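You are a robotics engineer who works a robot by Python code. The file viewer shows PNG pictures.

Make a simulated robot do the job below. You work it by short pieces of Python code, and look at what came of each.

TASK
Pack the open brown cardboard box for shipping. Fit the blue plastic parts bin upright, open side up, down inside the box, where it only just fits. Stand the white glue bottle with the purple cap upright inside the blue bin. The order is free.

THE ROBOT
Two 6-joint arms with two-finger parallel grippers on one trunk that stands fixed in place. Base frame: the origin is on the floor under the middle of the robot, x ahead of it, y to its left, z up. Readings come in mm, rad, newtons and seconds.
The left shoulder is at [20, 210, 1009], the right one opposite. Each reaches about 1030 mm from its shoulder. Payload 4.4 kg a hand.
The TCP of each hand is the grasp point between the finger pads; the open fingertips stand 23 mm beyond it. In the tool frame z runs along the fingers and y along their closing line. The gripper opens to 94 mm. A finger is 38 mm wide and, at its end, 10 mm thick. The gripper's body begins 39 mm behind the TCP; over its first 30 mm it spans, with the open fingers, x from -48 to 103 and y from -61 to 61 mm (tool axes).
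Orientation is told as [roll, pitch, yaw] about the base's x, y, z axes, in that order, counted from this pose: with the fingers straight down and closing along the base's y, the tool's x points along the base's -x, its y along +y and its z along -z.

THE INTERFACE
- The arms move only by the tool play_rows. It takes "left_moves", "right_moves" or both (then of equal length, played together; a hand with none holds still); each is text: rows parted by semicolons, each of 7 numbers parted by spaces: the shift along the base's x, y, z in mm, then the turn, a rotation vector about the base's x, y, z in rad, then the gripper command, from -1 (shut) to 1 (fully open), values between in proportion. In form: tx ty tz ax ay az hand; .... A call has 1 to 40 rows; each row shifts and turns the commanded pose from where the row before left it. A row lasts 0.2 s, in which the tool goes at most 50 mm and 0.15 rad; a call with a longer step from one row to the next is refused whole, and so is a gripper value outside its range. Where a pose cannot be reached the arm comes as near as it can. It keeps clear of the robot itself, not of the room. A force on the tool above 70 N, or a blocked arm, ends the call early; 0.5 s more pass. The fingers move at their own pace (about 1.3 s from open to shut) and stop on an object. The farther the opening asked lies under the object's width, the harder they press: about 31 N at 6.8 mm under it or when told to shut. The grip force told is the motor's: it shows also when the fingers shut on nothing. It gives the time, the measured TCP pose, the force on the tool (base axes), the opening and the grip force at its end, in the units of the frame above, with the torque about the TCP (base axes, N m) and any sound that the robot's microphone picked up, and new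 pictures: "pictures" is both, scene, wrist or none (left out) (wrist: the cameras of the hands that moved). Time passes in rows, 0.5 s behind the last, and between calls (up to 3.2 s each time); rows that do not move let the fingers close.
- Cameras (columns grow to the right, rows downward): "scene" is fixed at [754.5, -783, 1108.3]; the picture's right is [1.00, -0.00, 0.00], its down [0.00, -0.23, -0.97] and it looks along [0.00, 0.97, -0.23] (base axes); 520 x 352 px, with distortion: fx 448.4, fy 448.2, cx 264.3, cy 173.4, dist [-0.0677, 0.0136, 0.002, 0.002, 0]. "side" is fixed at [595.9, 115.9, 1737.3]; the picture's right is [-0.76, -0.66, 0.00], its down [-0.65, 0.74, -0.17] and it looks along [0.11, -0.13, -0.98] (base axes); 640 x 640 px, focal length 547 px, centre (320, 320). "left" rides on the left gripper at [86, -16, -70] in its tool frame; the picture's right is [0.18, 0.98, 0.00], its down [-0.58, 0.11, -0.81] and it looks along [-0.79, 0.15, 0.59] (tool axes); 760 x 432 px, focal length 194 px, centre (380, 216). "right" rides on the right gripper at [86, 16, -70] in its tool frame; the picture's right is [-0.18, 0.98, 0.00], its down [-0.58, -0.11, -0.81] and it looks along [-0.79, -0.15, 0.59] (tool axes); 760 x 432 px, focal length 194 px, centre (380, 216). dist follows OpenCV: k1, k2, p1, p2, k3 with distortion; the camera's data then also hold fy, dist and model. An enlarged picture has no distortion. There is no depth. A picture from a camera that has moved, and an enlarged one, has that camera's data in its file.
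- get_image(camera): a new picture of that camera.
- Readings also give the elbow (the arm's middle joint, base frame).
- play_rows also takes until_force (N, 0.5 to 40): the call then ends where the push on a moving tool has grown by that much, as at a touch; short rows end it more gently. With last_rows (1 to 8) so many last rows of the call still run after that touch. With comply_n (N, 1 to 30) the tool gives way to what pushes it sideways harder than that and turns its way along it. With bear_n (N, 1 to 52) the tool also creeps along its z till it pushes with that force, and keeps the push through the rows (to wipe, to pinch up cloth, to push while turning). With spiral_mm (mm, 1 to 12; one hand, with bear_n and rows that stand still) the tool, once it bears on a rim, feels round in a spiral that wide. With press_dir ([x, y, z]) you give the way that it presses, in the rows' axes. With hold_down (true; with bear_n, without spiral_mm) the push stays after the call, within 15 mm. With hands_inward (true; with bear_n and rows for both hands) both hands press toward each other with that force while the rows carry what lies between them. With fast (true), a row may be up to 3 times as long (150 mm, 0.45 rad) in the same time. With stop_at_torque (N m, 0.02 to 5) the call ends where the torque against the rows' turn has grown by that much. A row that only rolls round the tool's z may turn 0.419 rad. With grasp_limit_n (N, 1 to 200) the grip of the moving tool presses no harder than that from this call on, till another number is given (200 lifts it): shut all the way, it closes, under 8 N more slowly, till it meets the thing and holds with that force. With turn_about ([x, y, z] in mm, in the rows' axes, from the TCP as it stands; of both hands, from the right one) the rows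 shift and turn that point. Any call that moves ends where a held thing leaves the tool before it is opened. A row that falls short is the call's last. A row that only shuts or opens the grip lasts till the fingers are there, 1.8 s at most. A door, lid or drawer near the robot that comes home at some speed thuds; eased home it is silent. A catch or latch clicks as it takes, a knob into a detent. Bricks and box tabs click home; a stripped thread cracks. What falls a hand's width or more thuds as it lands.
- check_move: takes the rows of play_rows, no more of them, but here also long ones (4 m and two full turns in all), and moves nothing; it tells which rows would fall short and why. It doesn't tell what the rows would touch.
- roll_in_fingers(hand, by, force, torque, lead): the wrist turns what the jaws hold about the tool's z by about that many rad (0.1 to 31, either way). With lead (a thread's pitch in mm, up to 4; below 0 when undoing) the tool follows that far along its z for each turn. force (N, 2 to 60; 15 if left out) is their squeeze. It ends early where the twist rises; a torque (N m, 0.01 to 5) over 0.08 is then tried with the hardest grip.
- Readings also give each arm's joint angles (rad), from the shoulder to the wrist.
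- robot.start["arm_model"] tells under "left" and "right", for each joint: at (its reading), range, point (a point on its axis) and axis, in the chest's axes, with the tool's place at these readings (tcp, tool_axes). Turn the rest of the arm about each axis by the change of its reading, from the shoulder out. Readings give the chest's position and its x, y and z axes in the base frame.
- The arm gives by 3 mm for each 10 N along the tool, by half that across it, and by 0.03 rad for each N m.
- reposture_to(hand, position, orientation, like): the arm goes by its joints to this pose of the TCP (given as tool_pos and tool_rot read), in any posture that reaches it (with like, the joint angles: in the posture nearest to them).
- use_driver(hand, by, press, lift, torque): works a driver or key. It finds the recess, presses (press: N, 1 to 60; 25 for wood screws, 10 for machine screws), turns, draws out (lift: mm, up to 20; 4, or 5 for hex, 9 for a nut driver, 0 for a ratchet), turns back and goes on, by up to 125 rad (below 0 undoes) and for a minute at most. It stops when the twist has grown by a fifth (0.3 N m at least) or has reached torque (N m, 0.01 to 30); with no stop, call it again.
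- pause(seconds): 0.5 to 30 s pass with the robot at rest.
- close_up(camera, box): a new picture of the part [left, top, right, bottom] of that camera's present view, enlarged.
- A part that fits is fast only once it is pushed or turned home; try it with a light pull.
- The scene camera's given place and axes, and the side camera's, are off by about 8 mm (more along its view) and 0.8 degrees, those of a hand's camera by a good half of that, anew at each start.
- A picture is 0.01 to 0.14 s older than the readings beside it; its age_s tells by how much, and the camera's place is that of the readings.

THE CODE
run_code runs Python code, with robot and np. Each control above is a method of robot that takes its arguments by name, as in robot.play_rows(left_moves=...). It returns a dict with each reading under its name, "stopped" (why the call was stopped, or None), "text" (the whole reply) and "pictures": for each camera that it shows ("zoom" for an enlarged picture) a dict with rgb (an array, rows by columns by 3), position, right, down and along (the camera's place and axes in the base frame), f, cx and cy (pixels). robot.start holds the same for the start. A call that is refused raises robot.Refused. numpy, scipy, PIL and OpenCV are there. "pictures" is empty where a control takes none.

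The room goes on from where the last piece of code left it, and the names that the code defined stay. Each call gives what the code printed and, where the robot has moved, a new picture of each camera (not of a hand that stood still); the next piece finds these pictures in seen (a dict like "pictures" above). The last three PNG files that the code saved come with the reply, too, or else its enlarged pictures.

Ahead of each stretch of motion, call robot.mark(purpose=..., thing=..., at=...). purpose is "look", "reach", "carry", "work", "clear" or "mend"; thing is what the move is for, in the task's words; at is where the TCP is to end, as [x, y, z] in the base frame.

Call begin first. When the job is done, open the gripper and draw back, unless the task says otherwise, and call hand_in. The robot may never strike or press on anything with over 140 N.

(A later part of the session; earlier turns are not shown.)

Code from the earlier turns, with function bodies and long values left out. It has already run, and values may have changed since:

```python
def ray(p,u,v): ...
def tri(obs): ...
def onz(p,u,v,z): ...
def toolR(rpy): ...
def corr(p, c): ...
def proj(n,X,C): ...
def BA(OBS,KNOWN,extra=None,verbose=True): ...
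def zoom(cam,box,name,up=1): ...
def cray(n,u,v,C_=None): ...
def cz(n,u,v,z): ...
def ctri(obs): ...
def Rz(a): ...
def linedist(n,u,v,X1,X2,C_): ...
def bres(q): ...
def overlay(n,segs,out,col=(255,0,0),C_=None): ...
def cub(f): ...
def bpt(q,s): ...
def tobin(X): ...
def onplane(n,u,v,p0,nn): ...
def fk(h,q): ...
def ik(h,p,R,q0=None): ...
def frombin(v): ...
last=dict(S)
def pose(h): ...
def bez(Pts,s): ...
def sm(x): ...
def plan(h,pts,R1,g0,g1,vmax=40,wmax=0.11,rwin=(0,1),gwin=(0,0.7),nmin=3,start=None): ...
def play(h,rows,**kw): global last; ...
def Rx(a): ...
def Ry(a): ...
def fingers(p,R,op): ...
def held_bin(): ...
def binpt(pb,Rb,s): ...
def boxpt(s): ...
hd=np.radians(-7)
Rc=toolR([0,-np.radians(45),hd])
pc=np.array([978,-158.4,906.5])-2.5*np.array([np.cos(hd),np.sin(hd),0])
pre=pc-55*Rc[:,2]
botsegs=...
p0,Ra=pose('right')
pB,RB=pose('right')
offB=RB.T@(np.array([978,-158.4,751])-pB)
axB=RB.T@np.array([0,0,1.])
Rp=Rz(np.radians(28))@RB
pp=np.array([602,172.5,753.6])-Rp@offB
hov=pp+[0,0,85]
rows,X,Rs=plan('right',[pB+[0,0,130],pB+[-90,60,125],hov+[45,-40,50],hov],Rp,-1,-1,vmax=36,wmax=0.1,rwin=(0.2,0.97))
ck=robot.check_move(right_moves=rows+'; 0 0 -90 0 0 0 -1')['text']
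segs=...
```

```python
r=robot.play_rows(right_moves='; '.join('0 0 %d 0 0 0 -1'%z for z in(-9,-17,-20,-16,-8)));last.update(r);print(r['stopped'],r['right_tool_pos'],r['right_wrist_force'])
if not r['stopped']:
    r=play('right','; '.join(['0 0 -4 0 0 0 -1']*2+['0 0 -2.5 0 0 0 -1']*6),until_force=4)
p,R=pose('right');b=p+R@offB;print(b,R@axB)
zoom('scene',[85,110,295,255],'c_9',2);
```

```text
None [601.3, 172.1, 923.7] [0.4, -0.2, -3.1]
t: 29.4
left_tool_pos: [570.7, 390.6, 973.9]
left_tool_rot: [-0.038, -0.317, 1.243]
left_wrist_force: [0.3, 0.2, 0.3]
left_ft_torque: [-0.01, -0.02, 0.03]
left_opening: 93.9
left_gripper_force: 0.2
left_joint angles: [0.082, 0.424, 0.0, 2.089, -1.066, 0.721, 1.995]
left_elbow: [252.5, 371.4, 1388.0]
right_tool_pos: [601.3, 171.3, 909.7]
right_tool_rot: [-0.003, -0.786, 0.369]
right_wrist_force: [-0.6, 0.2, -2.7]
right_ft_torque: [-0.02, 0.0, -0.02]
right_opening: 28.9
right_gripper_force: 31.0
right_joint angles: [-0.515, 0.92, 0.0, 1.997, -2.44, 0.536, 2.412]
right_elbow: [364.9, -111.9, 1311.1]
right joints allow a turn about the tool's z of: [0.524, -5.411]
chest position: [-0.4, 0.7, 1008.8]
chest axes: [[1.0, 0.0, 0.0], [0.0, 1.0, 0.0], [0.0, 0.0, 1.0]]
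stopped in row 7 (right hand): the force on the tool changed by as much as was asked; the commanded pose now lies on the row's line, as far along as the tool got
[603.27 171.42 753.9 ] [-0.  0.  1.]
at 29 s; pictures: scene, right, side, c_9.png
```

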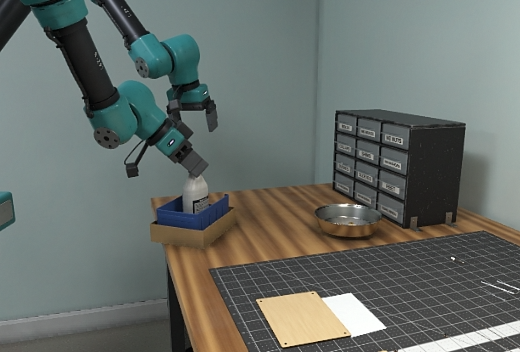

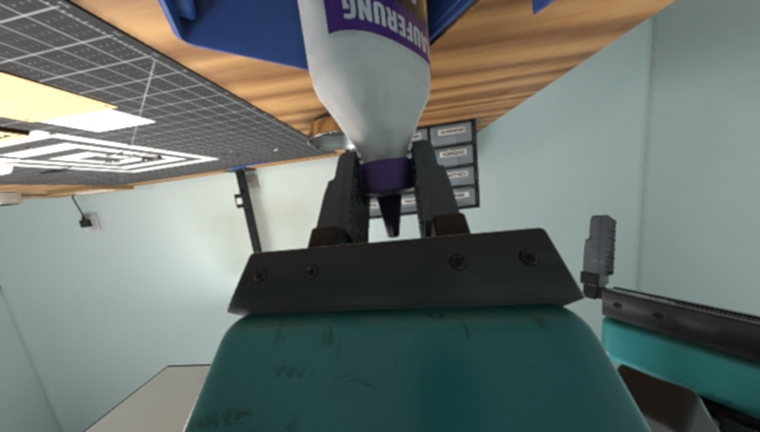

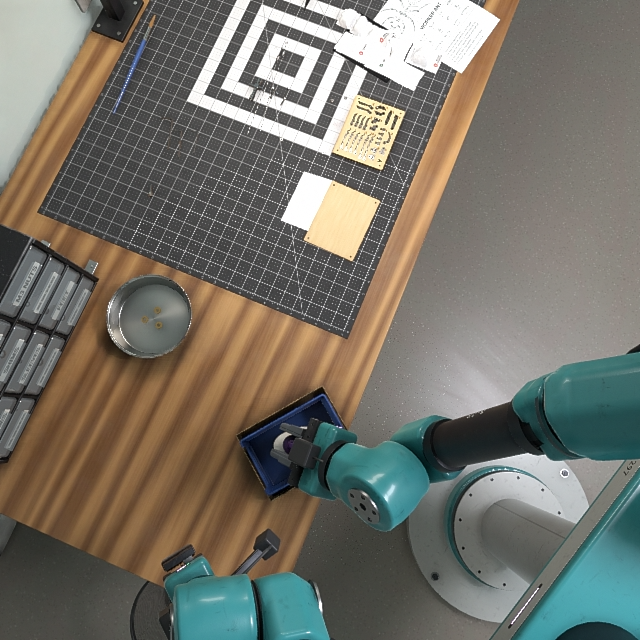

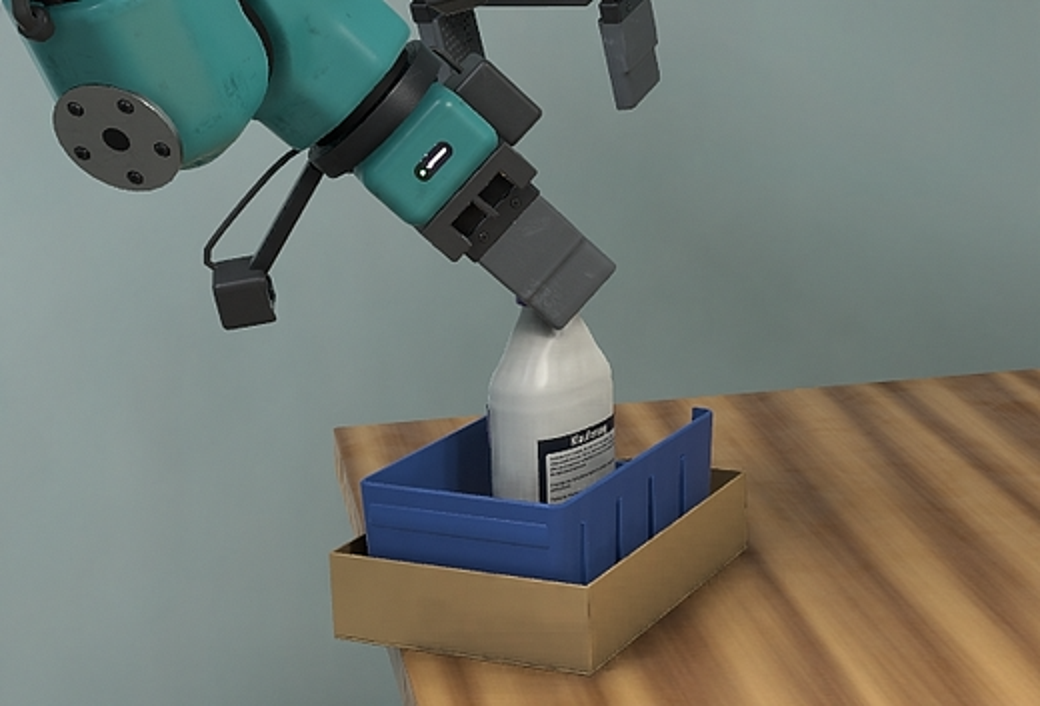

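```python
p0,Ra=pose('right');park=np.array([530,10,1020.])
rows,X,Rs=plan('right',[p0-90*Ra[:,2]+[0,0,20],p0-110*Ra[:,2]+[0,0,35],park],Ra,0.2,1,vmax=36,gwin=(0,0.5))
rows='0 0 -0.8 0 0 0 -1; 0 0 0 0 0 0 0.2; '+rows
print(X.round(0))
ck=robot.check_move(right_moves=rows)['text'];print(ck)
if ck.startswith('every row'):
    robot.mark(purpose='clear',thing='white glue bottle with the purple cap',at=park.tolist())
    r=play('right',rows)
    zoom('scene',[115,145,280,255],'c_10',2);zoom('side',[228,378,368,518],'s_10',1)
```

```text
[[ 601.  171.  910.]
 [ 595.  169.  919.]
 [ 584.  165.  934.]
 [ 570.  158.  955.]
 [ 554.  147.  979.]
 [ 540.  127. 1001.]
 [ 533.   97. 1014.]
 [ 531.   67. 1018.]
 [ 530.   41. 1020.]
 [ 530.   21. 1020.]
 [ 530.   10. 1020.]]
every row is in reach
t: 32.6
left_tool_pos: [570.6, 390.6, 974.0]
left_tool_rot: [-0.038, -0.317, 1.244]
left_wrist_force: [-0.3, 0.0, 0.1]
left_ft_torque: [0.01, 0.01, 0.0]
left_opening: 93.9
left_gripper_force: 0.0
left_joint angles: [0.082, 0.424, 0.0, 2.089, -1.066, 0.721, 1.995]
left_elbow: [252.5, 371.4, 1388.0]
right_tool_pos: [528.5, 9.8, 1018.7]
right_tool_rot: [-0.001, -0.787, 0.372]
right_wrist_force: [-0.3, 0.0, 0.7]
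right_ft_torque: [0.02, 0.02, 0.01]
right_opening: 93.5
right_gripper_force: 0.0
right_joint angles: [-0.358, 0.48, 0.0, 2.351, -2.566, 0.443, 2.381]
right_elbow: [253.7, -263.7, 1413.8]
right joints allow a turn about the tool's z of: [0.524, -5.411]
chest position: [-0.4, 0.7, 1008.8]
chest axes: [[1.0, 0.0001, 0.0], [-0.0001, 1.0, 0.0], [0.0, 0.0, 1.0]]
at 33 s; pictures: scene, right, side, c_10.png, s_10.png
```

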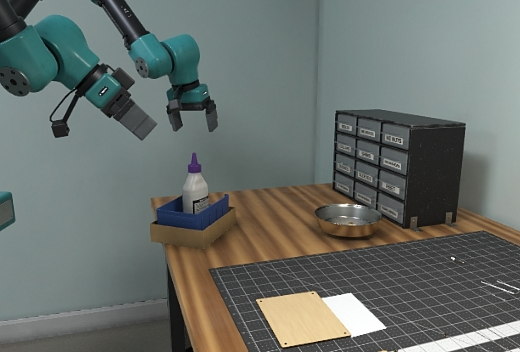

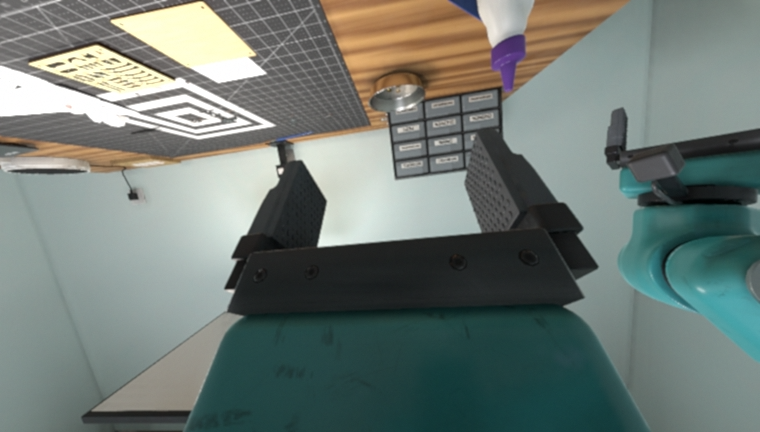

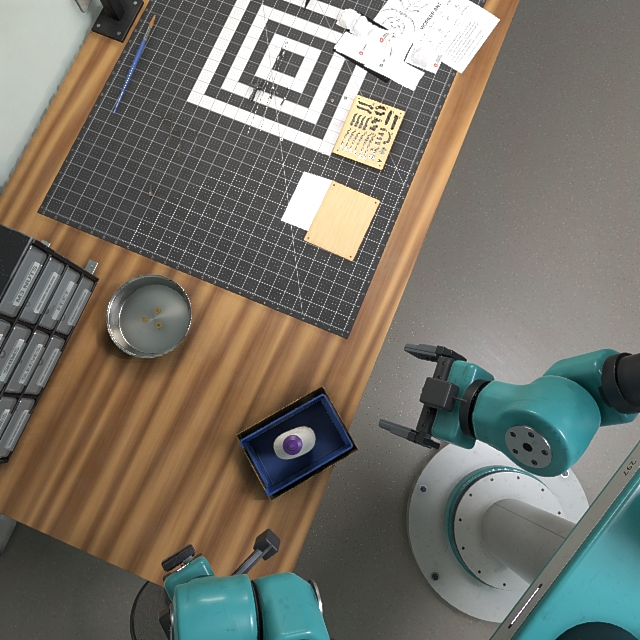

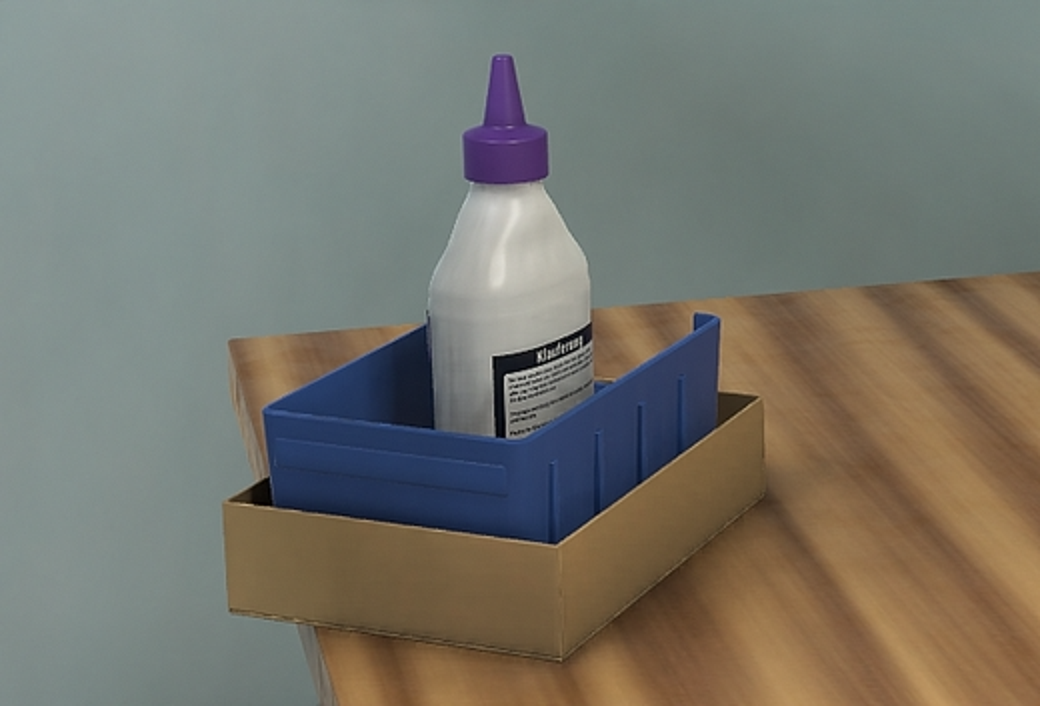

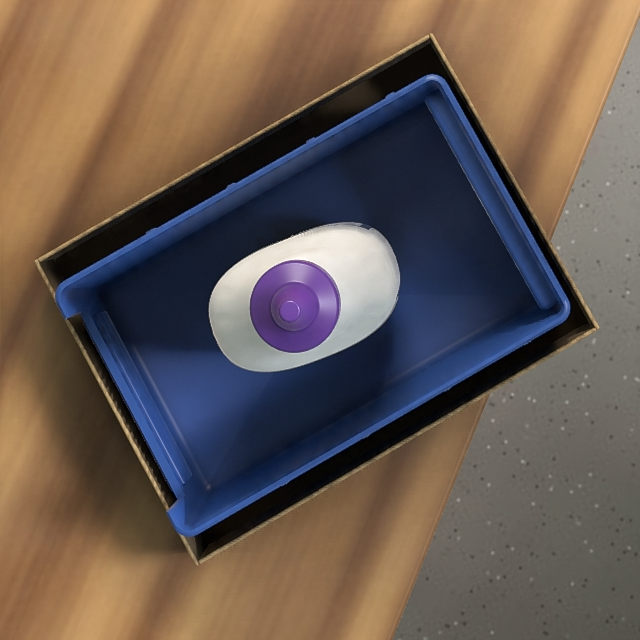

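Request:
hand_in()

```text
Handed in.
```

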